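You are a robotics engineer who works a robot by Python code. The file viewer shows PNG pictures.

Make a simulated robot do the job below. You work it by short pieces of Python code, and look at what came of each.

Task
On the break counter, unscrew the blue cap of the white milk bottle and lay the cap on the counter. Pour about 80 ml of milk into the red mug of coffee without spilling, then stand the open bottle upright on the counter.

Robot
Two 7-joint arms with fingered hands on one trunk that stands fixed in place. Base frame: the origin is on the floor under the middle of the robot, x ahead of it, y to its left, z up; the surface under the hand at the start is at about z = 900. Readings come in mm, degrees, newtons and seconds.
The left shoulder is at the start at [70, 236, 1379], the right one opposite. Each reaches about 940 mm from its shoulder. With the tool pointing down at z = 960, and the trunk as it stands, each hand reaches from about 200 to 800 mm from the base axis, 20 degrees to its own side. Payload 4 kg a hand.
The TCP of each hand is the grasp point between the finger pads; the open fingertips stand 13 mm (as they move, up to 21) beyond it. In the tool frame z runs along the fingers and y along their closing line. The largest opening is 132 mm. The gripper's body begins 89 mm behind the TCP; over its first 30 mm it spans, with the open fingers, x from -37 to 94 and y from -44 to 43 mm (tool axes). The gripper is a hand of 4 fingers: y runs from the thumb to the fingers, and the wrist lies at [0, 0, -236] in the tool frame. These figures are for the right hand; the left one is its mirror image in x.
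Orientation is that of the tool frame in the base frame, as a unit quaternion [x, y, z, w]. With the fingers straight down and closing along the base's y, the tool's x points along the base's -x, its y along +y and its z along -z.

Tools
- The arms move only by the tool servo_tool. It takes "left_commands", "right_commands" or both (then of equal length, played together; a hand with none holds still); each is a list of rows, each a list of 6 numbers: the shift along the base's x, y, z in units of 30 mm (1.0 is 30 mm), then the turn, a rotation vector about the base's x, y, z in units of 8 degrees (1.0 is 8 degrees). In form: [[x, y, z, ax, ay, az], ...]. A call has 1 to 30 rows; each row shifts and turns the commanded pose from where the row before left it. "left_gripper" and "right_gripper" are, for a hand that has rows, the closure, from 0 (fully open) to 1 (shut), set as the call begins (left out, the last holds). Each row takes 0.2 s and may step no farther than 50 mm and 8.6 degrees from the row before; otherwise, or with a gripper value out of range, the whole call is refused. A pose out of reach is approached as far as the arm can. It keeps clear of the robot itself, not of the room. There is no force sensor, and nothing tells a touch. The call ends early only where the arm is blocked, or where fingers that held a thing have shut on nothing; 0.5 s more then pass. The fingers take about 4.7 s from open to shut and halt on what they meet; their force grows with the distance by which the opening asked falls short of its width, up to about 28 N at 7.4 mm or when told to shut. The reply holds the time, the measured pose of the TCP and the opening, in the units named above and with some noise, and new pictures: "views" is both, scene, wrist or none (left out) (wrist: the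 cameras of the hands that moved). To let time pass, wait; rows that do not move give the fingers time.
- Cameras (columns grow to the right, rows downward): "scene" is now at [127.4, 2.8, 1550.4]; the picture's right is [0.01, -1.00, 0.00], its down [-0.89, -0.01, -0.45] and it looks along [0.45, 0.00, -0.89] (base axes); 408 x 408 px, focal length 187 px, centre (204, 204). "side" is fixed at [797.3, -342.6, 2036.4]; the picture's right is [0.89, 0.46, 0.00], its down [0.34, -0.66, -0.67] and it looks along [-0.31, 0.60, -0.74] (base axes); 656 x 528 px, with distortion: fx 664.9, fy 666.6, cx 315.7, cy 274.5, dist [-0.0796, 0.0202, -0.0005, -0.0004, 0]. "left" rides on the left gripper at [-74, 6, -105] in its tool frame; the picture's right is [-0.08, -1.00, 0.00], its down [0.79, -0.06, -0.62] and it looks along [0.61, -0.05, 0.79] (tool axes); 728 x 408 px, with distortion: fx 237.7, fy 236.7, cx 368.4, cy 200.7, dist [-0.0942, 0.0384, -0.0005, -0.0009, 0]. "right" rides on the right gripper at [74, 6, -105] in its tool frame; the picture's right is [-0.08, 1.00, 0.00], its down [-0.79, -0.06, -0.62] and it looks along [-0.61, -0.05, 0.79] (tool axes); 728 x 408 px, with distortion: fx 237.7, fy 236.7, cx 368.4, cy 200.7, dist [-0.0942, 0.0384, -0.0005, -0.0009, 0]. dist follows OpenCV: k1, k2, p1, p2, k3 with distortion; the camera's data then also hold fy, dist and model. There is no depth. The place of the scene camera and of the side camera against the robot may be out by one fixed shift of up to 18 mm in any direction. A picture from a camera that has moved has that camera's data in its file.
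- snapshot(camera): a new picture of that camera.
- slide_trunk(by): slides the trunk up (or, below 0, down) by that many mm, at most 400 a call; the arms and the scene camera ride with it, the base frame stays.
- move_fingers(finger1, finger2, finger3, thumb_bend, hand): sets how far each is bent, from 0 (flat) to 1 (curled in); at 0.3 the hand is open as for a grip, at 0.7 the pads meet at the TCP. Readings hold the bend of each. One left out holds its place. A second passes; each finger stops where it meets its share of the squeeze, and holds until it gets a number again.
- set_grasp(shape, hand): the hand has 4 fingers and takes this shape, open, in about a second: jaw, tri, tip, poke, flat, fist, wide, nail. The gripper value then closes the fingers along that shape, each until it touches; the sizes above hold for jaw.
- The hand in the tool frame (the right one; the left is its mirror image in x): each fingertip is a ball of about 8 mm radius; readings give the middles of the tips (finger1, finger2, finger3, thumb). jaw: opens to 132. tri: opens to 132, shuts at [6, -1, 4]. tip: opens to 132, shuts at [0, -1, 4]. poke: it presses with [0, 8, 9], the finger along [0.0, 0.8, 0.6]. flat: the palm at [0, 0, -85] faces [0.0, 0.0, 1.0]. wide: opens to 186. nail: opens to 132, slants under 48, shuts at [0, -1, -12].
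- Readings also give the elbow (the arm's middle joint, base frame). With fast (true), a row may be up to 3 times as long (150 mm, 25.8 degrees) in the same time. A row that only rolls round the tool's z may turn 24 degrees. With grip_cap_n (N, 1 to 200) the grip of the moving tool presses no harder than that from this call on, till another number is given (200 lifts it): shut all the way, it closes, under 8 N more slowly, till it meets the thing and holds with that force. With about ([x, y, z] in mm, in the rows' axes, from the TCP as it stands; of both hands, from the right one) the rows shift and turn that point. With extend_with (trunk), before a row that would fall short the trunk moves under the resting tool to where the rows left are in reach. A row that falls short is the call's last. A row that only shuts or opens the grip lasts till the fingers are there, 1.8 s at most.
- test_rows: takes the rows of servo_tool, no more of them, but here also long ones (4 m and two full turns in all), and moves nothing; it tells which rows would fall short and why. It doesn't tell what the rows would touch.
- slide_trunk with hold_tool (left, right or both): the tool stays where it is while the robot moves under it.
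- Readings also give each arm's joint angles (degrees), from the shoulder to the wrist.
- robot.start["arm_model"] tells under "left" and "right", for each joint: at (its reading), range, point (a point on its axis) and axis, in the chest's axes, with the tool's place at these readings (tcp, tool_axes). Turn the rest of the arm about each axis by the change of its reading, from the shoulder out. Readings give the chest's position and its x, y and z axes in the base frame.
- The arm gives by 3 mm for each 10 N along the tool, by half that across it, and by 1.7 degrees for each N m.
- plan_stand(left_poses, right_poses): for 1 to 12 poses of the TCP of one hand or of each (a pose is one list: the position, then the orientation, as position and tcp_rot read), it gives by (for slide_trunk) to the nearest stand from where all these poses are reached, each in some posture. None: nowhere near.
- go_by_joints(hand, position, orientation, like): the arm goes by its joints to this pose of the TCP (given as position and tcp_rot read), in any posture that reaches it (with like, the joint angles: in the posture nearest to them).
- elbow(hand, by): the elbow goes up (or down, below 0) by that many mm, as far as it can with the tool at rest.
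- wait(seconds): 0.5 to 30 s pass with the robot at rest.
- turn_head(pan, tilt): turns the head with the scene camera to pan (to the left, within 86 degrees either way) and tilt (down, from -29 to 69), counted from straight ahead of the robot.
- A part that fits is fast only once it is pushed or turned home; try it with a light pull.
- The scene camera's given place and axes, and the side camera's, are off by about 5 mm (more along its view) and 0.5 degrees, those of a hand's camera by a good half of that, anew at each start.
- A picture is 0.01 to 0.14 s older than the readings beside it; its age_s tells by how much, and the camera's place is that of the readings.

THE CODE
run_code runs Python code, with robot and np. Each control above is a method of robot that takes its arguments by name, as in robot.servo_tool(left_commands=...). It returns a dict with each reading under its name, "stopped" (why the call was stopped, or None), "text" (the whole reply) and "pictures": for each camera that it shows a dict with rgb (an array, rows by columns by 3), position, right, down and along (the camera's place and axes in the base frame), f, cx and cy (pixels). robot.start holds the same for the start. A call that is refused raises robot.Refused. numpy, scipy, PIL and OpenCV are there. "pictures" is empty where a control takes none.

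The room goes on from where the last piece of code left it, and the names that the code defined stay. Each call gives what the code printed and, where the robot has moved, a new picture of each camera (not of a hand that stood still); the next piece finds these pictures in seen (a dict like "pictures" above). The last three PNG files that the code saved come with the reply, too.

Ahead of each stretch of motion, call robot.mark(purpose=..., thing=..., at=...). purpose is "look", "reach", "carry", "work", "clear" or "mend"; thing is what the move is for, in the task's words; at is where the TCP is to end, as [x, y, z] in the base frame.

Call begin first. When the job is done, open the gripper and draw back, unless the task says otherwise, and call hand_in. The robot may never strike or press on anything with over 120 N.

Request:
begin()

```text
The code runs in /workdir/runs/start0.
time_s: 0.0
left_position: [406.5, 534.8, 1364.1]
left_tcp_rot: [0.0, 1.0, -0.001, -0.001]
left_width: 131.6
left_shape: jaw
left_bend: [0.3, 0.3, 0.3, 0.3]
left_fingertips: [[-23.2, 73.8, 5.7], [-0.1, 73.6, 5.0], [23.3, 74.2, 4.7], [0.3, -75.4, 3.9]]
left_joint angles: [141.0, -1.7, 97.0, 91.1, 83.7, 50.7, -89.1]
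left_elbow: [290.7, 257.0, 1648.2]
right_position: [408.9, 44.8, 1329.5]
right_tcp_rot: [-0.001, 1.0, 0.0, 0.0]
right_width: 131.8
right_shape: jaw
right_bend: [0.3, 0.3, 0.3, 0.3]
right_fingertips: [[22.9, 74.1, 4.7], [0.5, 74.0, 5.6], [-23.6, 74.2, 4.9], [-0.1, -74.7, 4.1]]
right_joint angles: [134.8, 5.9, -94.4, 97.9, -83.7, 44.1, 92.8]
right_elbow: [318.5, -240.4, 1623.5]
trunk travel left (down, up): [-859.0, 81.0]
chest position: [4.6, 2.0, 1379.7]
chest axes: [[1.0, -0.0002, -0.0031], [0.0002, 1.0, -0.0014], [0.0031, 0.0014, 1.0]]
head pan, tilt: [0.5, 63.3]
at 0 s; pictures: scene, right, left, side
```

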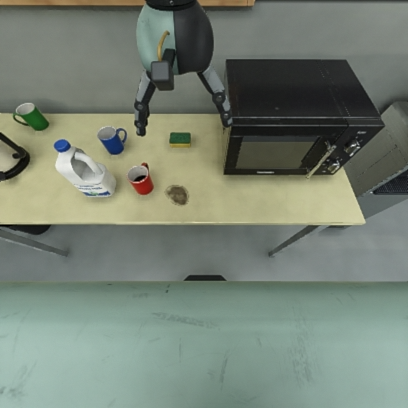

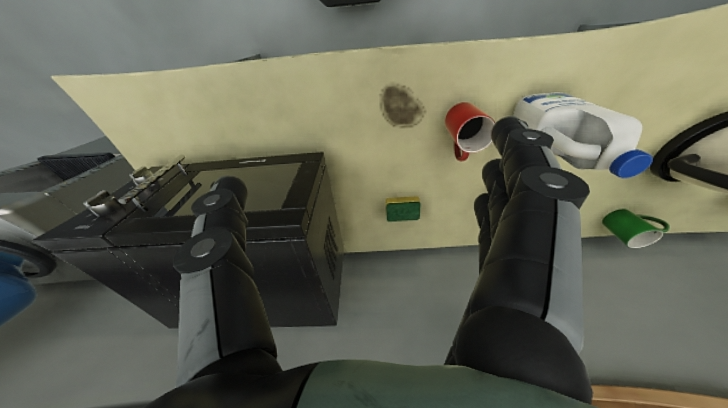

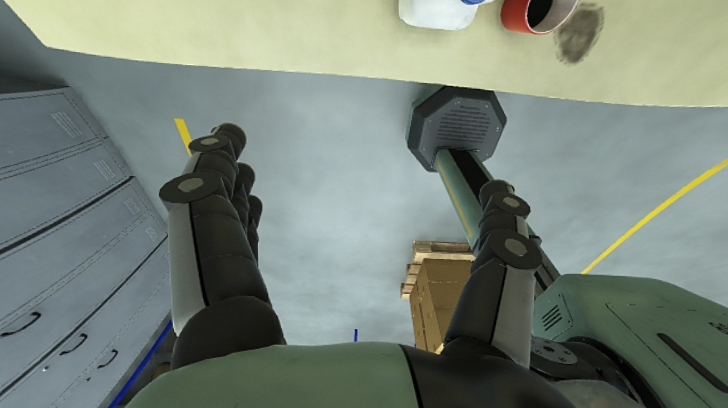

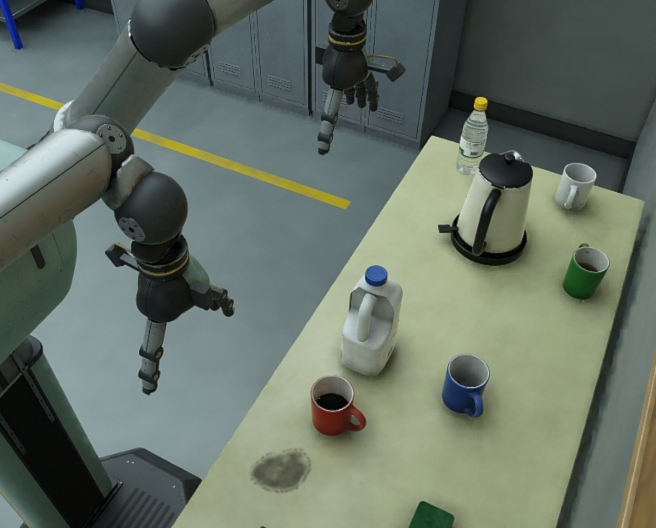

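```python
import json, cv2
from PIL import Image
print(robot.start.keys())
print(json.dumps(robot.start['arm_model'],default=lambda a:np.asarray(a).tolist()))
for k,p in robot.start['pictures'].items():
    print(k,{a:(b if a!='rgb' else b.shape) for a,b in p.items()})
print(robot.start['text'])
def crop(p,box,s,name):
    im=Image.fromarray(np.asarray(p['rgb']).astype(np.uint8)).crop(box)
    im=im.resize((int(im.width*s),int(im.height*s)),Image.BICUBIC); im.save(name)
P=robot.start['pictures']
crop(P['side'],(290,245,430,455),5,'a.png')
crop(P['scene'],(35,115,175,215),7,'b.png')
crop(P['right'],(430,70,680,210),4,'c.png')
```

```text
dict_keys(['stopped', 'text', 'time_s', 'left_position', 'left_tcp_rot', 'left_width', 'left_shape', 'left_bend', 'left_fingertips', 'left_joint angles', 'left_elbow', 'right_position', 'right_tcp_rot', 'right_width', 'right_shape', 'right_bend', 'right_fingertips', 'right_joint angles', 'right_elbow', 'trunk travel left (down, up)', 'chest position', 'chest axes', 'head pan, tilt', 'pictures', 'arm_model'])
{"left": {"at": [140.99, -1.65, 97.01, 91.06, 83.7, 50.73, -89.08], "range": [[-66.0, 170.0], [-23.0, 147.0], [-147.0, 147.0], [2.0, 144.0], [-84.0, 84.0], [-115.0, 115.0], [-172.0, 172.0]], "point": [[65.7, 160.4, 0.7], [65.7, 233.6, 0.8], [131.0, 230.5, 81.9], [287.0, 254.4, 269.6], [335.1, 532.1, 275.2], [396.1, 531.2, 225.8], [396.4, 531.3, 170.8]], "axis": [[0.0, -1.0, -0.0014], [-0.779, -0.0009, 0.627], [-0.6268, 0.0299, -0.7786], [-0.771, 0.1211, 0.6252], [-0.6287, 0.0116, -0.7775], [0.0162, 0.9999, 0.0017], [-0.0053, -0.0017, 1.0]], "slides": [false, false, false, false, false, false, false], "tcp": [397.4, 531.6, -10.5], "tool_axes": [[-1.0, 0.0002, -0.0053], [0.0002, 1.0, 0.0017], [0.0053, 0.0017, -1.0]]}, "right": {"at": [134.82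, 5.87, -94.36, 97.87, -83.67, 44.06, 92.81], "range": [[-66.0, 170.0], [-23.0, 147.0], [-147.0, 147.0], [2.0, 144.0], [-84.0, 84.0], [-115.0, 115.0], [-172.0, 172.0]], "point": [[65.7, -164.1, 0.3], [65.7, -237.4, 0.2], [139.0, -248.1, 73.4], [314.0, -242.1, 245.1], [344.4, 38.2, 245.5], [399.2, 41.0, 189.4], [399.5, 41.1, 134.4]], "axis": [[0.0, -1.0, -0.0014], [0.7071, 0.001, -0.7071], [0.7034, -0.1032, 0.7032], [-0.6995, 0.0747, 0.7107], [0.714, 0.0336, 0.6993], [-0.0489, 0.9988, 0.0019], [0.0054, 0.0022, -1.0]], "slides": [false, false, false, false, false, false, false], "tcp": [400.4, 41.5, -47.0], "tool_axes": [[-1.0, 0.0001, -0.0054], [0.0001, 1.0, 0.0022], [0.0054, 0.0022, -1.0]]}}
scene {'position': array([ 127.4,    2.8, 1550.4]), 'right': array([ 0.0087, -1.    ,  0.0013]), 'down': array([-0.8944, -0.0084, -0.4472]), 'along': array([ 0.4472,  0.0027, -0.8944]), 'f': 187.1, 'cx': 204.0, 'cy': 204.0, 'age_s': 0.042, 'rgb': (408, 408, 3)}
right {'position': array([ 334.4,   50.2, 1435.3]), 'right': array([ 7.75e-02,  9.97e-01, -8.00e-04]), 'down': array([ 0.785 , -0.0606,  0.6165]), 'along': array([ 0.6146, -0.0484, -0.7873]), 'f': 237.7, 'cx': 368.4, 'cy': 200.7, 'fy': 236.7, 'dist': array([-0.0942,  0.0384, -0.0005, -0.0009,  0.    ]), 'model': 'radial', 'age_s': 0.037, 'rgb': (408, 728, 3)}
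left {'position': array([ 479.6,  540. , 1470.3]), 'right': array([ 0.0773, -0.997 ,  0.0014]), 'down': array([-0.7843, -0.0599,  0.6174]), 'along': array([-0.6154, -0.0488, -0.7866]), 'f': 237.7, 'cx': 368.4, 'cy': 200.7, 'fy': 236.7, 'dist': array([-0.0942,  0.0384, -0.0005, -0.0009,  0.    ]), 'model': 'radial', 'age_s': 0.038, 'rgb': (408, 728, 3)}
side {'position': array([ 797.3, -342.6, 2036.4]), 'right': array([0.8888, 0.4584, 0.    ]), 'down': array([ 0.3404, -0.6599, -0.6698]), 'along': array([-0.307 ,  0.5953, -0.7425]), 'f': 664.9, 'cx': 315.7, 'cy': 274.5, 'fy': 666.6, 'dist': array([-0.0796,  0.0202, -0.0005, -0.0004,  0.    ]), 'model': 'radial', 'age_s': 0.097, 'rgb': (528, 656, 3)}
time_s: 0.0
left_position: [406.5, 534.8, 1364.1]
left_tcp_rot: [0.0, 1.0, -0.001, -0.001]
left_width: 131.6
left_shape: jaw
left_bend: [0.3, 0.3, 0.3, 0.3]
left_fingertips: [[-23.2, 73.8, 5.7], [-0.1, 73.6, 5.0], [23.3, 74.2, 4.7], [0.3, -75.4, 3.9]]
left_joint angles: [141.0, -1.7, 97.0, 91.1, 83.7, 50.7, -89.1]
left_elbow: [290.7, 257.0, 1648.2]
right_position: [408.9, 44.8, 1329.5]
right_tcp_rot: [-0.001, 1.0, 0.0, 0.0]
right_width: 131.8
right_shape: jaw
right_bend: [0.3, 0.3, 0.3, 0.3]
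right_fingertips: [[22.9, 74.1, 4.7], [0.5, 74.0, 5.6], [-23.6, 74.2, 4.9], [-0.1, -74.7, 4.1]]
right_joint angles: [134.8, 5.9, -94.4, 97.9, -83.7, 44.1, 92.8]
right_elbow: [318.5, -240.4, 1623.5]
trunk travel left (down, up): [-859.0, 81.0]
chest position: [4.6, 2.0, 1379.7]
chest axes: [[1.0, -0.0002, -0.0031], [0.0002, 1.0, -0.0014], [0.0031, 0.0014, 1.0]]
head pan, tilt: [0.5, 63.3]
at 0 s; pictures: a.png, b.png, c.png
```

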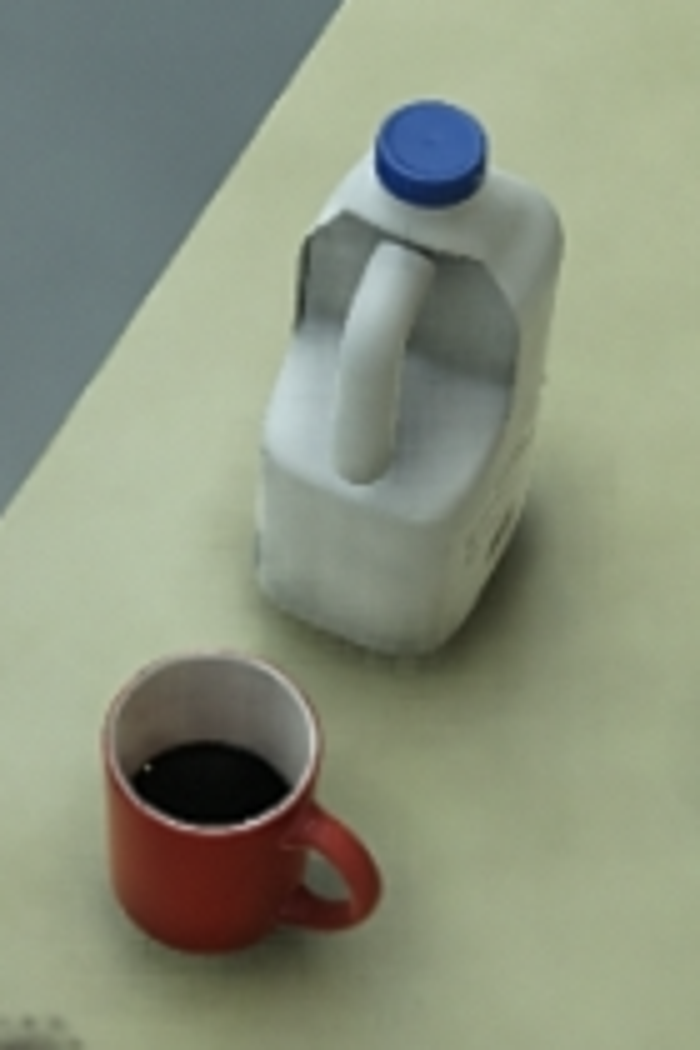

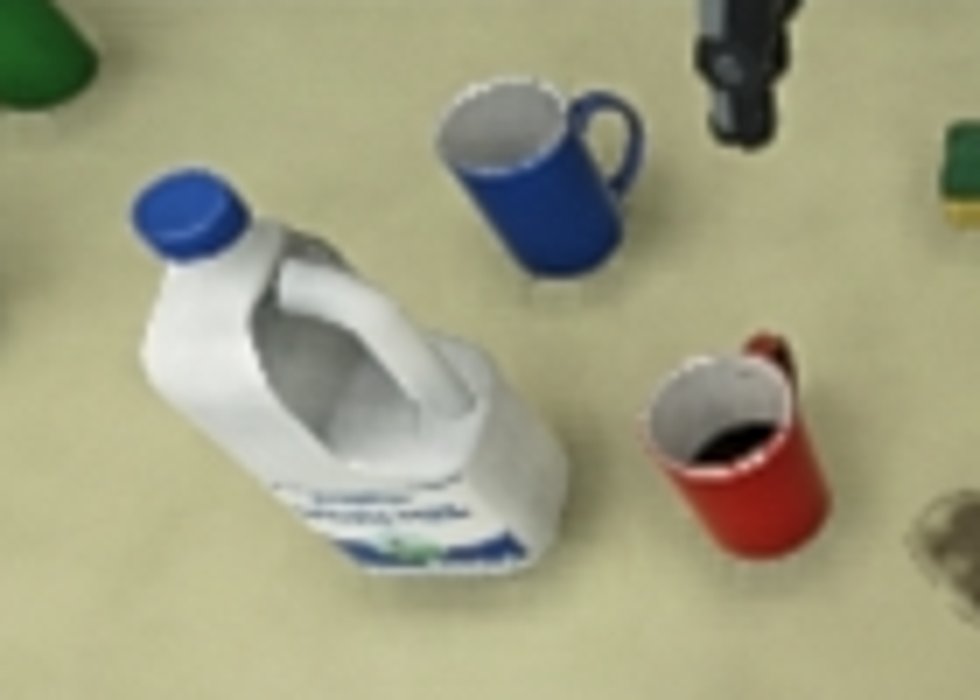

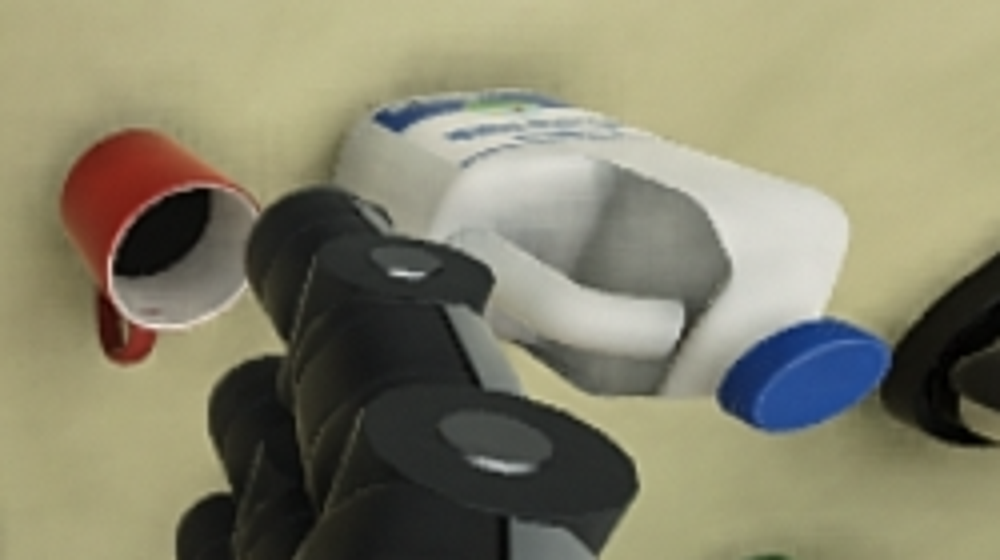

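```python
from scipy.spatial.transform import Rotation as Rot
from scipy.optimize import least_squares
np.set_printoptions(precision=2,suppress=True,linewidth=150)
def Kd(p):
    return np.array([[p['f'],0,p['cx']],[0,p.get('fy',p['f']),p['cy']],[0,0,1.]]),np.array(p.get('dist',np.zeros(5)),float)
def Rc(p):
    M=np.array([p['right'],p['down'],p['along']],float).T
    u,s,vt=np.linalg.svd(M); return u@vt
def ray(p,uv):
    K,d=Kd(p)
    n=cv2.undistortPointsIter(np.array([[uv]],float),K,d,None,None,(3,100,1e-9))[0,0]
    v=Rc(p)@np.array([n[0],n[1],1]); return np.array(p['position'],float),v/np.linalg.norm(v)
def proj(p,X):
    K,d=Kd(p); X=np.atleast_2d(X).astype(float)
    c=(X-p['position'])@Rc(p)
    return cv2.projectPoints(c,np.zeros(3),np.zeros(3),K,d)[0][:,0]
def onz(p,uv,z):
    o,v=ray(p,uv); return o+v*(z-o[2])/v[2]
def tri(obs):
    A=np.zeros((3,3));b=np.zeros(3);rs=[]
    for p,uv in obs:
        o,v=ray(p,uv);M=np.eye(3)-np.outer(v,v);A+=M;b+=M@o;rs.append((o,M))
    X=np.linalg.solve(A,b); return X,np.array([np.linalg.norm(M@(X-o)) for o,M in rs])
sd=lambda x,y:(P['side'],(290+x/5-.5,245+y/5-.5))
sc=lambda x,y:(P['scene'],(35+x/7-.5,115+y/7-.5))
rt=lambda x,y:(P['right'],(430+x/4-.5,70+y/4-.5))
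print('cap top',tri([sd(431,141),sc(184,205),rt(821,381)]))
print('mug rim',tri([sd(212,740),sc(718,415),rt(184,257)]))
print('handle top',tri([sd(408,250),sc(285,278),rt(678,337)]))
print('handle bottom',tri([sd(362,478),sc(460,407)]))
print('notch corner near',tri([sd(298,325),sc(335,455),rt(600,158)]))
print('blue mug', tri([(P['side'],(468,371)),sc(504,125)]))
print('stain',tri([(P['side'],(281,470)),(P['scene'],(177,195)),(P['right'],(402,105)),(P['left'],(578,33))]))
for u in [(258,598),(415,660),(525,530)]: print(onz(*sd(*u),900))
for u in [(365,575),(535,575),(570,480)]: print(onz(*sc(*u),900))
crop(P['left'],(380,0,620,90),4,'a.png')
```

```text
cap top (array([ 523.56,  423.94, 1144.49]), array([1.72, 3.37, 1.72]))
mug rim (array([525.86, 247.24, 995.3 ]), array([1.39, 1.11, 1.55]))
handle top (array([ 524.63,  408.84, 1100.76]), array([1.2 , 3.73, 2.88]))
handle bottom (array([525.73, 378.7 , 998.83]), array([0.1, 0.1]))
notch corner near (array([ 479.36,  415.36, 1023.19]), array([1.97, 0.45, 1.56]))
blue mug (array([732.01, 408.63, 992.96]), array([0.02, 0.02]))
stain (array([493.81, 112.19, 898.87]), array([2.6 , 1.51, 3.02, 6.69]))
[487.29 372.48 900.  ]
[557.12 374.38 900.  ]
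[571.81 454.25 900.  ]
[480.81 469.86 900.  ]
[481.72 373.74 900.  ]
[545.45 367.9  900.  ]
at 0 s; pictures: a.png
```

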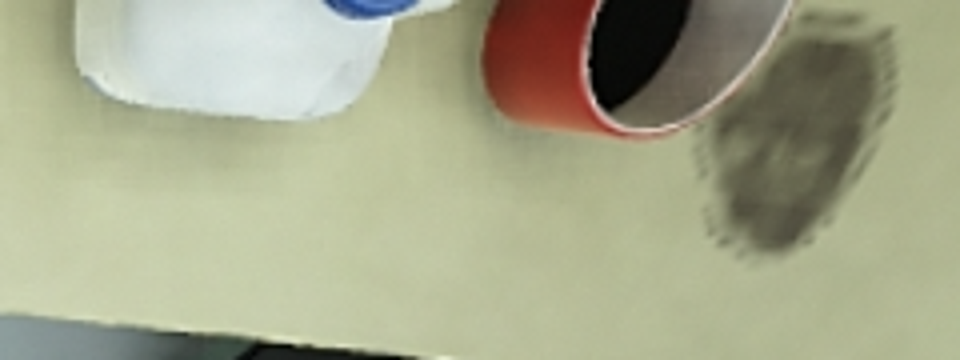

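```python
def snap(cam,n=1):
    acc=None
    for i in range(n):
        r=robot.snapshot(camera=cam); p=r['pictures'][cam]
        acc=p['rgb'].astype(float) if acc is None else acc+p['rgb']
    p=dict(p); p['rgb']=acc/n; p['t']=r.get('time_s'); return p
P={c:snap(c,6) for c in ['scene','side','right','left']}
print([P[c]['t'] for c in P])
crop(P['scene'],(115,0,255,145),7,'a.png')
crop(P['side'],(90,160,260,410),4,'b.png')
crop(P['side'],(295,0,425,170),6,'c.png')
for u in [(175,522),(430,137),(643,202),(557,520)]: print(onz(P['side'],u,900))
for u in [(0,224),(365,224),(200,114),(225,174),(335,174)]: print(onz(P['scene'],u,900))
print('kettle',onz(P['side'],(489,240),905))
```

```text
[None, None, None, None]
[375.25 -59.06 900.  ]
[ 375.69 1185.08  900.  ]
[ 970.32 1185.7   900.  ]
[969.58 247.96 900.  ]
[363.18 755.5  900.  ]
[ 375.57 -590.62  900.  ]
[967.27  29.73 900.  ]
[595.16 -82.73 900.  ]
[ 599.66 -548.1   900.  ]
kettle [650.67 856.16 905.  ]
at 0 s; pictures: a.png, b.png, c.png
```

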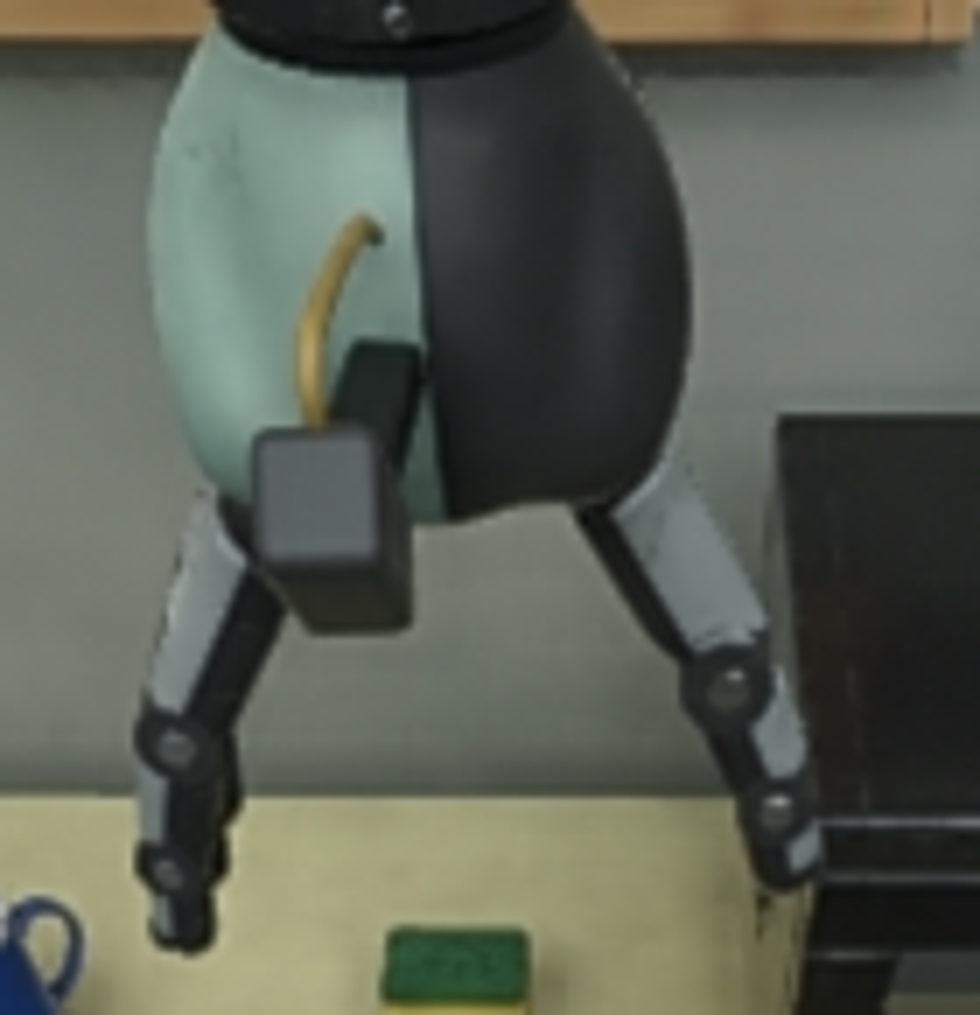

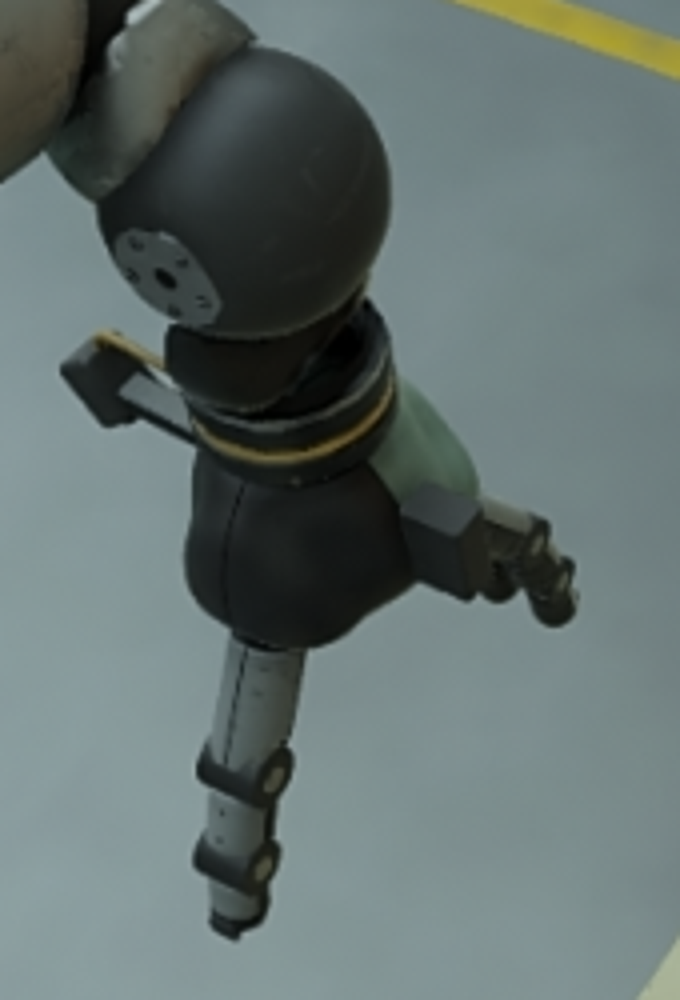

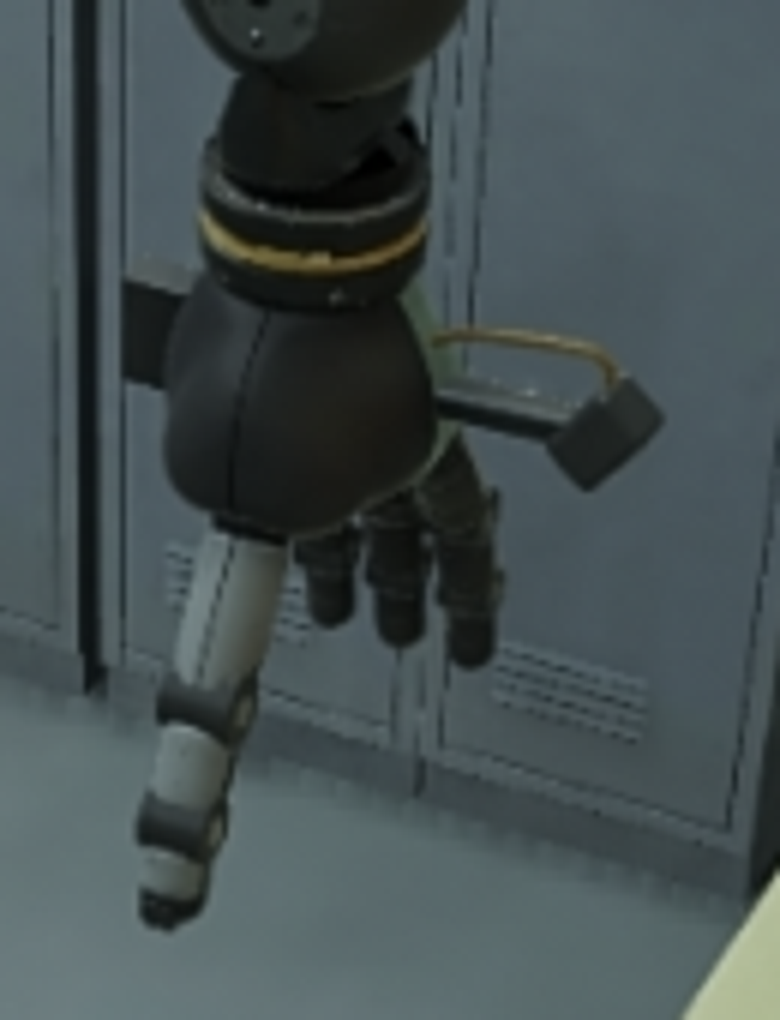

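```python
S=robot.start
def pose(S,h): return np.array(S[h+'_position'],float),Rot.from_quat(S[h+'_tcp_rot']).as_matrix()
def onplane(p,uv,pt,n):
    o,v=ray(p,uv); return o+v*np.dot(np.array(pt)-o,n)/np.dot(v,n)
pr,Rr=pose(S,'right'); pl,Rl=pose(S,'left')
for nm,u,xx in [('th base',(620,480),0),('th j2',(728,688),11),('th j3',(776,810),10),('th tip',(785,858),0),('f base',(255,520),23),('f j2',(175,745),34),('f j3',(165,870),33),('palm',(500,505),0),('palm',(430,522),20)]:
    X=onplane(P['scene'],(115+u[0]/7-.5,u[1]/7-.5),pr+Rr@[xx,0,0],Rr[:,0]); print(nm,Rr.T@(X-pr))
for nm,u,yy in [('blk',(402,510),-12),('blk',(465,538),-12),('blk',(470,600),-12),('blk',(415,575),-12),('blk',(478,503),12),('ballL',(100,200),0),('ballR',(390,190),0)]:
    X=onplane(P['side'],(90+u[0]/4-.5,160+u[1]/4-.5),pr+Rr@[0,yy,0],Rr[:,1]); print(nm,Rr.T@(X-pr))
for nm,u,yy in [('blk',(125,280),-12),('blk',(125,380),-12),('blk',(138,257),12)]:
    X=onplane(P['side'],(295+u[0]/6-.5,u[1]/6-.5),pl+Rl@[0,yy,0],Rl[:,1]); print('L',nm,Rl.T@(X-pl))
AM=S['arm_model']
def fk(h,q,chest=None,full=False):
    m=AM[h]; R=np.eye(3); t=np.zeros(3); pts=[]
    for i in range(7):
        a=np.array(m['axis'][i]);a=a/np.linalg.norm(a);p=np.array(m['point'][i])
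        pts.append(R@p+t)
        Ri=Rot.from_rotvec(a*np.radians(q[i]-m['at'][i])).as_matrix()
        t=t+R@(p-Ri@p); R=R@Ri
    C=np.array(S['chest axes']).T; c=np.array(S['chest position'] if chest is None else chest)
    T=C@(R@np.array(m['tcp'])+t)+c; RR=C@R@np.array(m['tool_axes']).T
    if full: return T,RR,np.array([C@p+c for p in pts])
    return T,RR
print(fk('left',S['left_joint angles'],full=True))
def ik(h,p,R,q0,dz=0,w=0.002):
    ch=np.array(robot.start['chest position'])+[0,0,dz]; rg=np.array(AM[h]['range'])
    q0=np.clip(q0,rg[:,0]+1.1,rg[:,1]-1.1)
    def f(q):
        T,RR=fk(h,q,ch); return np.r_[T-p,300*Rot.from_matrix(RR@R.T).as_rotvec(),w*(q-q0)]
    r=least_squares(f,q0,bounds=(rg[:,0]+1,rg[:,1]-1),max_nfev=60); return r.x,np.linalg.norm(r.fun[:6])
```

```text
th base [ -0.   -38.47 -74.7 ]
th j2 [ 11.   -61.81 -39.53]
th j3 [ 10.   -75.43  -8.57]
th tip [  0.   -80.44  13.32]
f base [ 23.    28.81 -79.58]
f j2 [ 34.    53.4  -41.93]
f j3 [33.   65.71 -9.87]
palm [ -0.   -14.55 -70.05]
palm [ 20.    -3.1  -77.75]
blk [ -33.29  -12.   -135.27]
blk [ -54.69  -12.   -134.49]
blk [ -52.13  -12.   -105.29]
blk [ -32.93  -12.   -106.05]
blk [ -40.96   12.   -117.87]
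ballL [  66.63   -0.   -203.24]
ballR [ -40.86   -0.   -251.05]
L blk [  56.54  -12.   -134.65]
L blk [  56.47  -12.   -104.99]
L blk [  64.93   12.   -127.64]
(array([ 402.18,  533.27, 1367.36]), array([[-1.,  0.,  0.],
       [ 0.,  1.,  0.],
       [-0.,  0., -1.]]), array([[  70.33,  162.39, 1379.97],
       [  70.35,  235.59, 1379.97],
       [ 135.88,  232.5 , 1460.88],
       [ 292.45,  256.42, 1648.11],
       [ 340.61,  534.12, 1653.25],
       [ 401.46,  533.15, 1603.66],
       [ 401.63,  533.18, 1548.66]]))
at 0 s; pictures: none, as the robot has not moved
```

```python
def overlay(p,box,s,curves,name,gain=1.0):
    a=np.clip(np.asarray(p['rgb'],float)*gain,0,255).astype(np.uint8)
    im=Image.fromarray(a).crop(box); im=np.array(im.resize((int(im.width*s),int(im.height*s)),Image.BICUBIC))
    for c in curves:
        uv=(proj(p,c)+.5-box[:2])*s
        if len(uv)==1: cv2.circle(im,tuple(int(v) for v in uv[0]),4,(255,0,255),1)
        else: cv2.polylines(im,[np.round(uv*16).astype(np.int32)],False,(255,0,255),1,cv2.LINE_AA,4)
    if name: Image.fromarray(im).save(name)
    return im
def circ(c,r,n=48):
    t=np.linspace(0,2*np.pi,n); return np.array(c)+r*np.c_[np.cos(t),np.sin(t),0*t]
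def rrect(c,a,b,r,yaw=0):
    pts=[]
    for k,(sx,sy) in enumerate([(1,1),(-1,1),(-1,-1),(1,-1)]):
        for t in np.linspace(k*90,k*90+90,6): pts.append([sx*(a-r)+r*np.cos(np.radians(t)),sy*(b-r)+r*np.sin(np.radians(t)),0])
    pts.append(pts[0]); return np.array(c)+Rot.from_euler('z',yaw,degrees=True).apply(pts)
cv=[rrect([523,422,z],44,54,14,0) for z in (903,1015,1095)]+[circ([523.5,424,1144],21),circ([523.5,424,1128],21),circ([526,247,995],41),circ([526,247,900],40)]
_=overlay(P['side'],(290,245,430,455),5,cv,'a.png');_=overlay(P['scene'],(35,115,175,215),7,cv,'b.png');_=overlay(P['right'],(430,70,680,210),4,cv,'c.png')
```

```text
at 0 s; pictures: a.png, b.png, c.png
```

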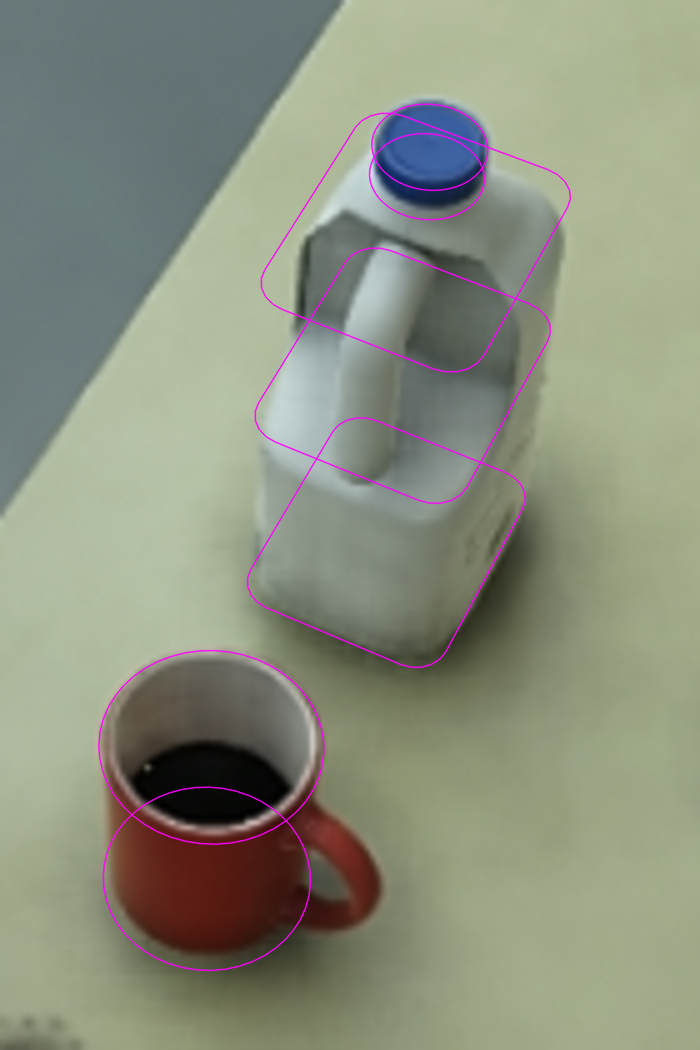

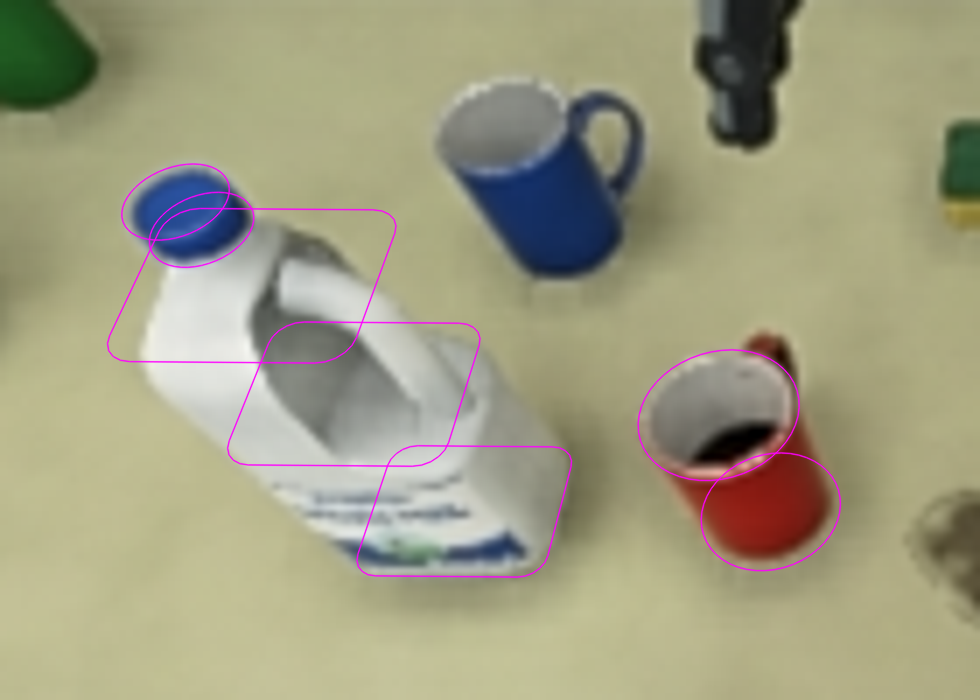

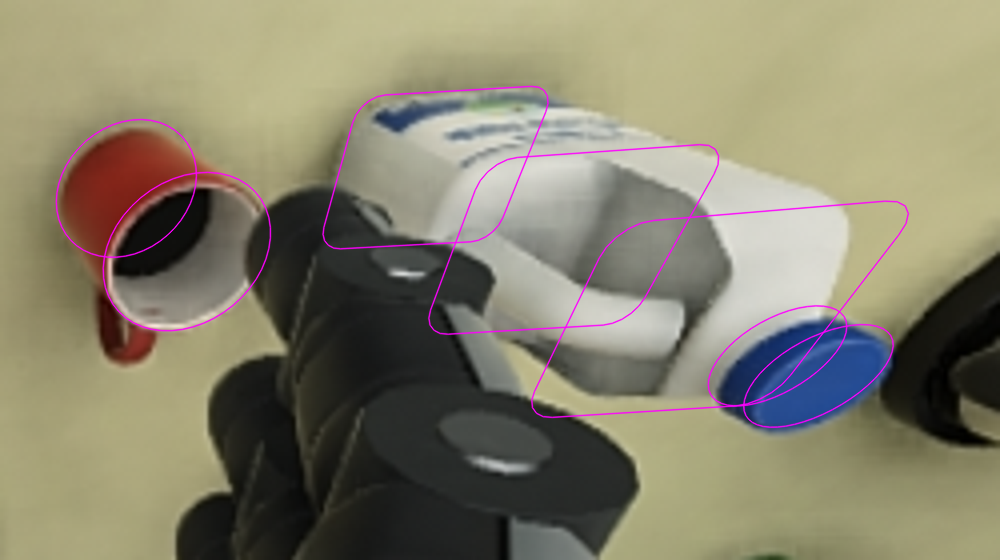

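```python
Rz=lambda a:Rot.from_euler('z',a,degrees=True).as_matrix()
Ry=lambda a:Rot.from_euler('y',a,degrees=True).as_matrix()
Rx=lambda a:Rot.from_euler('x',a,degrees=True).as_matrix()
RD=np.diag([-1.,1,-1])
RH=np.array([[0,0,-1],[0,1,0],[1,0,0.]]).T   # left: camera on top, pointing +x
Q=lambda R:list(Rot.from_matrix(R).as_quat())
qr=np.array(S['right_joint angles']); ql=np.array(S['left_joint angles'])
for p in [(524,424,1140),(450,350,1150),(435,335,1150),(430,300,1150),(420,280,1150),(420,250,1150),(450,250,1250),(480,100,1150)]:
    q,e=ik('right',np.array(p),RD,qr)
    try: r=robot.plan_stand(right_poses=[list(p)+Q(RD)])['text']
    except Exception as ex: r=str(ex)
    print(p,q,round(e,1),r[:200])
rng=np.random.default_rng(0)
for pitch in (10,20):
  for p in [(521,422,975),(430,300,990)]:
    print(pitch,p,robot.plan_stand(left_poses=[list(p)+Q(Ry(pitch)@RH)])['text'][:200])
    for k in range(6):
        rg=np.array(AM['left']['range']); q,e=ik('left',np.array(p),Ry(pitch)@RH,ql if k==0 else rng.uniform(rg[:,0],rg[:,1]))
        if e<1 or k==0: print('  ',q,round(e,1),fk('left',q,full=True)[2][3])
```

```text
(524, 424, 1140) [102.28 -22.   -97.02  60.45 -63.02  12.51  87.9 ] 166.2 by: None
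(450, 350, 1150) [107.61 -22.   -96.64  68.38 -69.11  17.76  95.28] 102.7 by: None
(435, 335, 1150) [108.31 -22.   -96.36  70.22 -70.33  18.37  96.78] 90.6 by: None
(430, 300, 1150) [108.92 -22.   -96.4   70.61 -73.52  19.48  96.21] 65.9 by: None
(420, 280, 1150) [109.37 -22.   -96.15  71.89 -75.32  20.02  96.88] 51.1 by: None
(420, 250, 1150) [109.4  -22.   -96.13  71.49 -78.44  20.58  95.44] 30.6 by: None
(450, 250, 1250) [ 130.43  -22.   -106.9    69.3   -65.09   44.83   98.08] 36.5 by: None
(480, 100, 1150) [ 116.34   -6.27 -108.48   85.15  -70.73   27.86   91.89] 0.0 by: 0.0
10 (521, 422, 975) by: 0.0
   [  69.85  -11.25  127.75  105.82   49.32 -109.8   -85.99] 0.0 [ 388.11  192.12 1242.86]
   [  78.43   -5.61  141.83  108.14   18.95 -106.76  -70.  ] 0.0 [ 405.94  220.91 1286.04]
   [-32.47  37.87   2.26 108.39  11.43  -0.45 126.32] 0.0 [ -49.96  449.84 1132.43]
10 (430, 300, 990) by: 0.0
   [  80.26  -22.    146.    126.94   38.33 -114.    -88.41] 37.3 [ 389.84  121.69 1298.67]
20 (521, 422, 975) by: 0.0
   [  90.13   11.94  146.    105.81   83.    -69.32 -145.3 ] 48.4 [ 406.65  324.58 1354.66]
   [-28.45  22.66  19.9  113.51 -17.04 -14.75 119.66] 0.0 [ -54.39  379.34 1087.68]
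   [168.97 103.96 134.33 112.29  39.67 -19.75 152.18] 0.0 [  71.8   567.28 1272.08]
20 (430, 300, 990) by: 0.0
   [  79.84  -22.    146.    130.06   32.59 -113.27  -82.42] 11.6 [ 389.24  121.69 1296.34]
   [  33.44   66.96 -116.87  128.87   83.    -29.32  124.77] 0.0 [ 147.67  544.27 1237.16]
at 0 s; pictures: scene, side
```

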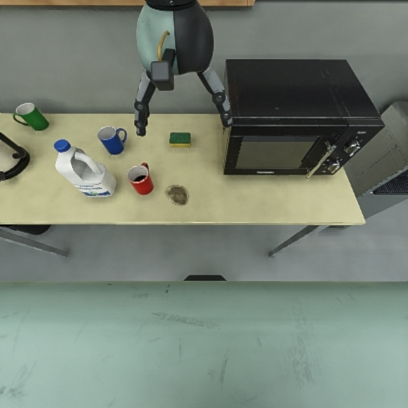

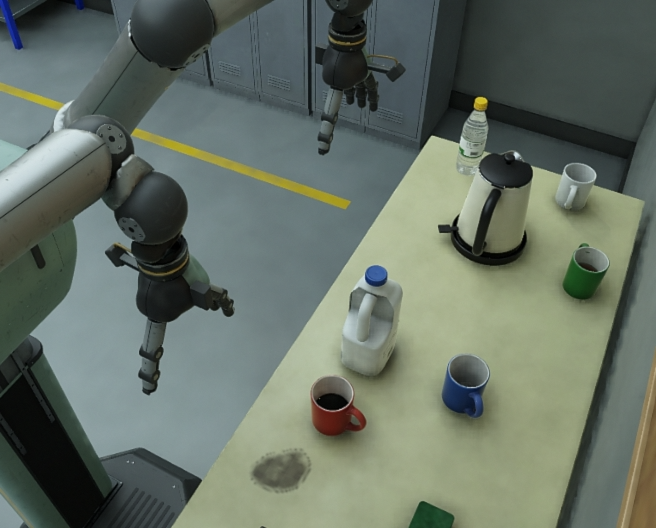

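```python
def rodr(a,t):
    K=np.array([[0,-a[2],a[1]],[a[2],0,-a[0]],[-a[1],a[0],0]]); return np.eye(3)+np.sin(t)*K+(1-np.cos(t))*K@K
MD={h:dict(ax=np.array([np.array(a)/np.linalg.norm(a) for a in AM[h]['axis']]),pt=np.array(AM[h]['point']),at=np.array(AM[h]['at']),rg=np.array(AM[h]['range']),tcp=np.array(AM[h]['tcp']),R=np.array(AM[h]['tool_axes']).T) for h in AM}
C0=np.array(robot.start['chest axes']).T; c0=np.array(robot.start['chest position'])
def fkj(h,q,dz=0):
    m=MD[h];R=C0.copy();t=c0+[0,0,dz];pts=[];axs=[]
    for i in range(7):
        p=m['pt'][i];pts.append(R@p+t);axs.append(R@m['ax'][i])
        Ri=rodr(m['ax'][i],np.radians(q[i]-m['at'][i]));t=t+R@(p-Ri@p);R=R@Ri
    T=R@m['tcp']+t;pts=np.array(pts);axs=np.array(axs)
    J=np.vstack([np.cross(axs,T-pts).T,300*axs.T])*np.pi/180
    return T,R@m['R'],J,pts
def ik2(h,p,R,q,dz=0,it=60,cen=0.0):
    rg=MD[h]['rg'];q=np.array(q,float);mid=rg.mean(1);half=(rg[:,1]-rg[:,0])/2
    for k in range(it):
        T,RR,J,pts=fkj(h,q,dz);e=np.r_[p-T,300*cv2.Rodrigues(R@RR.T)[0].ravel()]
        if np.linalg.norm(e)<.05 and (cen==0 or k>it-10): break
        free=np.ones(7)
        for _ in range(3):
            Jf=J*free;Ji=Jf.T@np.linalg.inv(Jf@Jf.T+.02*np.eye(6));d=Ji@e
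            if cen and k<it-10: d+=(np.diag(free)-Ji@Jf)@(-cen*((q-mid)/half)**7)
            bad=((q<=rg[:,0]+1.01)&(d<0))|((q>=rg[:,1]-1.01)&(d>0))
            if not bad.any():break
            free[bad]=0
        d*=min(1,15/max(np.abs(d).max(),1e-9));q=np.clip(q+d,rg[:,0]+1,rg[:,1]-1)
    return q,np.linalg.norm(e),pts
def allsol(h,p,R,dz=0,n=50):
    rg=MD[h]['rg'];out=[]
    for k in range(n):
        q,e,pts=ik2(h,np.array(p,float),R,rng.uniform(rg[:,0],rg[:,1]),dz,it=40)
        if e<1 and all(np.abs(q-o[0]).max()>35 for o in out): out.append((q,pts[3]))
    out.sort(key=lambda o:o[0][0])
    for o in out: print('   ',np.round(o[0]),np.round(o[1]))
for nm,p,R in [('grasp',(521,422,975),Ry(15)@RH),('uncap',(500,90,990),Rz(-35)@Ry(15)@RH),('pour thumb',(526,410,1040),Rx(90)@Ry(15)@RH),('pour fingers',(490,90,1040),Rz(-15)@Rx(-90)@Ry(15)@RH)]:
    print(nm);allsol('left',p,R)
RHR=np.array([[0,0,1],[1,0,0],[0,1,0.]]).T
for dz in (0,-150,-250):
    print('right side',dz);allsol('right',(524,422,1030),Rx(-15)@RHR,dz,25)
```

```text
grasp
    [-33.  37.   6. 111.   4.  -7. 127.] [ -53.  447. 1132.]
    [-24.  67. -29. 110.  38. -13. 145.] [  35.  549. 1231.]
    [-19.   3.  36. 110. -36. -12. 104.] [ -20.  270. 1045.]
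    [ 15. -20.  81. 105. -78. -32.  84.] [ 161.  145. 1056.]
    [  51.   75. -123.  107.   63.  -23.  158.] [ 151.  563. 1293.]
    [  56.  -17.  105.  104.   83. -113.  -98.] [ 348.  163. 1181.]
    [  82.   -6.  146.  111.    2. -102.  -57.] [ 411.  219. 1309.]
    [160. 111. 146. 110.  40. -13. 146.] [  45.  553. 1238.]
uncap
    [-20. -10.  15. 117. -54. -22.  92.] [ -19.  180. 1047.]
    [  0.  50. -51. 120.  16. -13. 123.] [  91.  487. 1140.]
    [ 30.  57. -90. 119.  35. -17. 132.] [ 178.  509. 1193.]
    [  65.   48. -136.  117.   59.  -24.  142.] [ 285.  479. 1253.]
pour thumb
    [-25.  41. -18. 115.  46. -10.  28.] [ -15.  455. 1123.]
    [-12. -22.  42. 116. -31.  -6.  -5.] [  25.  128. 1051.]
    [ -5.  59. -53. 112.  70. -19.  38.] [  72.  522. 1180.]
    [169. 124. 136. 113.  66. -17.  36.] [  52.  513. 1169.]
pour fingers
    [ -27.   16.  -11.  121.  -13.    1. -171.] [ -52.  326. 1066.]
    [  -6.   46.  -52.  120.   30.   -1. -155.] [  65.  470. 1121.]
    [  58.   42. -137.  116.   82.  -17. -140.] [ 287.  454. 1216.]
right side 0
    [ 57. -21. -81.  35. -22.  23. 133.] [ 336.  -82. 1215.]
    [  66.  -21. -115.   37.    9.   26.  171.] [ 352.  -84. 1242.]
right side -150
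    [ 57. -19. -52.  54. -45.  -2. 125.] [ 350. -100. 1072.]
    [  98.  -22. -138.   58.   31.    8. -150.] [ 385.  -86. 1252.]
right side -250
    [ 64. -21. -45.  58. -51.  -8. 132.] [ 365.  -92. 1011.]
    [ 101.  -13. -113.   66.    9.   14. -162.] [ 399. -131. 1182.]
at 0 s; pictures: none, as the robot has not moved
```

```python
def segd(X,a,b):
    t=np.clip((X-a)@(b-a)/((b-a)@(b-a)),0,1);return np.linalg.norm(X-a-t[:,None]*(b-a),axis=1)
for p,pitch in [((380,430,1030),15),((350,480,1100),20),((330,540,1150),25),((380,480,1080),20)]:
  for seed in ([-33,37,6,111,4,-7,127],[-19,3,36,110,-36,-12,104],[-24,67,-29,110,38,-13,145],[15,-20,81,105,-78,-32,84],[160,111,146,110,40,-13,146]):
    q,e,pts=ik2('left',np.array(p,float),Ry(pitch)@RH,seed)
    path=np.array([fkj('left',ql+(q-ql)*s)[0] for s in np.linspace(0,1,21)])
    print(p,np.round(q),round(e,1),'dev',round(segd(path,path[0],path[-1]).max()),'zmin',round(path[:,2].min()),'xmax',round(path[:,0].max()),np.round(path[[5,10,15,18]]).astype(int).tolist())
import inspect
print([m for m in dir(robot) if not m.startswith('_')])
```

```text
(380, 430, 1030) [-65.  32.  24. 130.   6.   1. 129.] 0.0 dev 392 zmin 1030 xmax 456 [[178, 688, 1224], [95, 750, 1429], [376, 654, 1439], [456, 529, 1207]]
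(380, 430, 1030) [-40.  -2.  49. 129. -44.  -2. 116.] 0.0 dev 324 zmin 1030 xmax 441 [[257, 695, 1229], [197, 770, 1354], [391, 668, 1344], [441, 534, 1168]]
(380, 430, 1030) [-58.  90. -31. 127.  77.  -9. 144.] 0.0 dev 444 zmin 1030 xmax 507 [[100, 685, 1275], [51, 675, 1574], [430, 539, 1542], [498, 459, 1234]]
(380, 430, 1030) [-10. -17.  79. 126. -83. -11. 109.] 0.0 dev 292 zmin 1030 xmax 442 [[319, 697, 1230], [265, 776, 1310], [407, 666, 1302], [439, 529, 1153]]
(380, 430, 1030) [131.  90. 140. 127.  77.  -9. 144.] 0.0 dev 30 zmin 1030 xmax 402 [[397, 517, 1214], [394, 475, 1116], [392, 442, 1061], [386, 433, 1041]]
(350, 480, 1100) [-65.  20.  53. 136. -25.   0. 141.] 0.0 dev 415 zmin 1100 xmax 402 [[184, 681, 1188], [52, 753, 1385], [302, 675, 1452], [399, 566, 1261]]
(350, 480, 1100) [-44.   8.  64. 135. -53.  -2. 137.] 0.0 dev 382 zmin 1100 xmax 402 [[222, 692, 1199], [102, 767, 1363], [315, 678, 1421], [398, 564, 1249]]
(350, 480, 1100) [-21. 111. -80. 134.  83.  -7. 157.] 0.0 dev 491 zmin 1100 xmax 501 [[51, 683, 1352], [44, 573, 1686], [448, 418, 1578], [479, 425, 1262]]
(350, 480, 1100) [-20.   0.  80. 134. -83.  -7. 134.] 0.0 dev 355 zmin 1100 xmax 402 [[258, 702, 1209], [146, 778, 1351], [329, 675, 1404], [400, 558, 1243]]
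(350, 480, 1100) [160.  69. 100. 134.  83.  -7. 157.] 0.0 dev 39 zmin 1100 xmax 402 [[378, 548, 1285], [366, 542, 1217], [358, 522, 1157], [353, 500, 1122]]
(330, 540, 1150) [-65.  24.  73. 133. -41.   6. 154.] 0.0 dev 439 zmin 1150 xmax 402 [[174, 680, 1165], [2, 754, 1372], [247, 693, 1486], [365, 606, 1311]]
(330, 540, 1150) [-47.  20.  78. 132. -62.   3. 151.] 0.0 dev 418 zmin 1150 xmax 402 [[198, 694, 1177], [37, 770, 1368], [262, 696, 1472], [368, 603, 1304]]
(330, 540, 1150) [  27.  130. -105.  133.   49.    5.  171.] 0.0 dev 620 zmin 1150 xmax 508 [[-28, 685, 1400], [-48, 452, 1781], [443, 335, 1651], [483, 445, 1314]]
(330, 540, 1150) [-29.  18.  85. 131. -83.  -1. 149.] 0.0 dev 404 zmin 1150 xmax 402 [[219, 707, 1190], [66, 783, 1370], [278, 694, 1466], [373, 598, 1300]]
(330, 540, 1150) [169.  55.  88. 133.  79.  -1. 171.] 11.0 dev 42 zmin 1147 xmax 402 [[371, 561, 1317], [350, 573, 1264], [336, 566, 1207], [330, 551, 1171]]
(380, 480, 1080) [-64.  28.  46. 133. -17.  -3. 141.] 0.0 dev 424 zmin 1080 xmax 434 [[179, 689, 1196], [56, 763, 1406], [330, 682, 1467], [434, 568, 1256]]
(380, 480, 1080) [-39.   9.  59. 132. -52.  -6. 133.] 0.0 dev 375 zmin 1080 xmax 431 [[232, 702, 1211], [130, 783, 1373], [350, 689, 1416], [431, 568, 1234]]
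(380, 480, 1080) [-36. 110. -61. 130.  83. -13. 160.] 0.0 dev 485 zmin 1080 xmax 519 [[62, 689, 1322], [39, 616, 1661], [454, 461, 1581], [502, 442, 1259]]
(380, 480, 1080) [-15.  -1.  76. 130. -82. -13. 129.] 0.0 dev 344 zmin 1080 xmax 433 [[276, 711, 1221], [185, 793, 1355], [369, 685, 1391], [433, 562, 1224]]
(380, 480, 1080) [144.  70. 119. 130.  83. -13. 160.] 0.0 dev 19 zmin 1080 xmax 402 [[400, 530, 1261], [401, 514, 1186], [397, 499, 1130], [388, 489, 1100]]
['Refused', 'start']
at 0 s; pictures: none, as the robot has not moved
```

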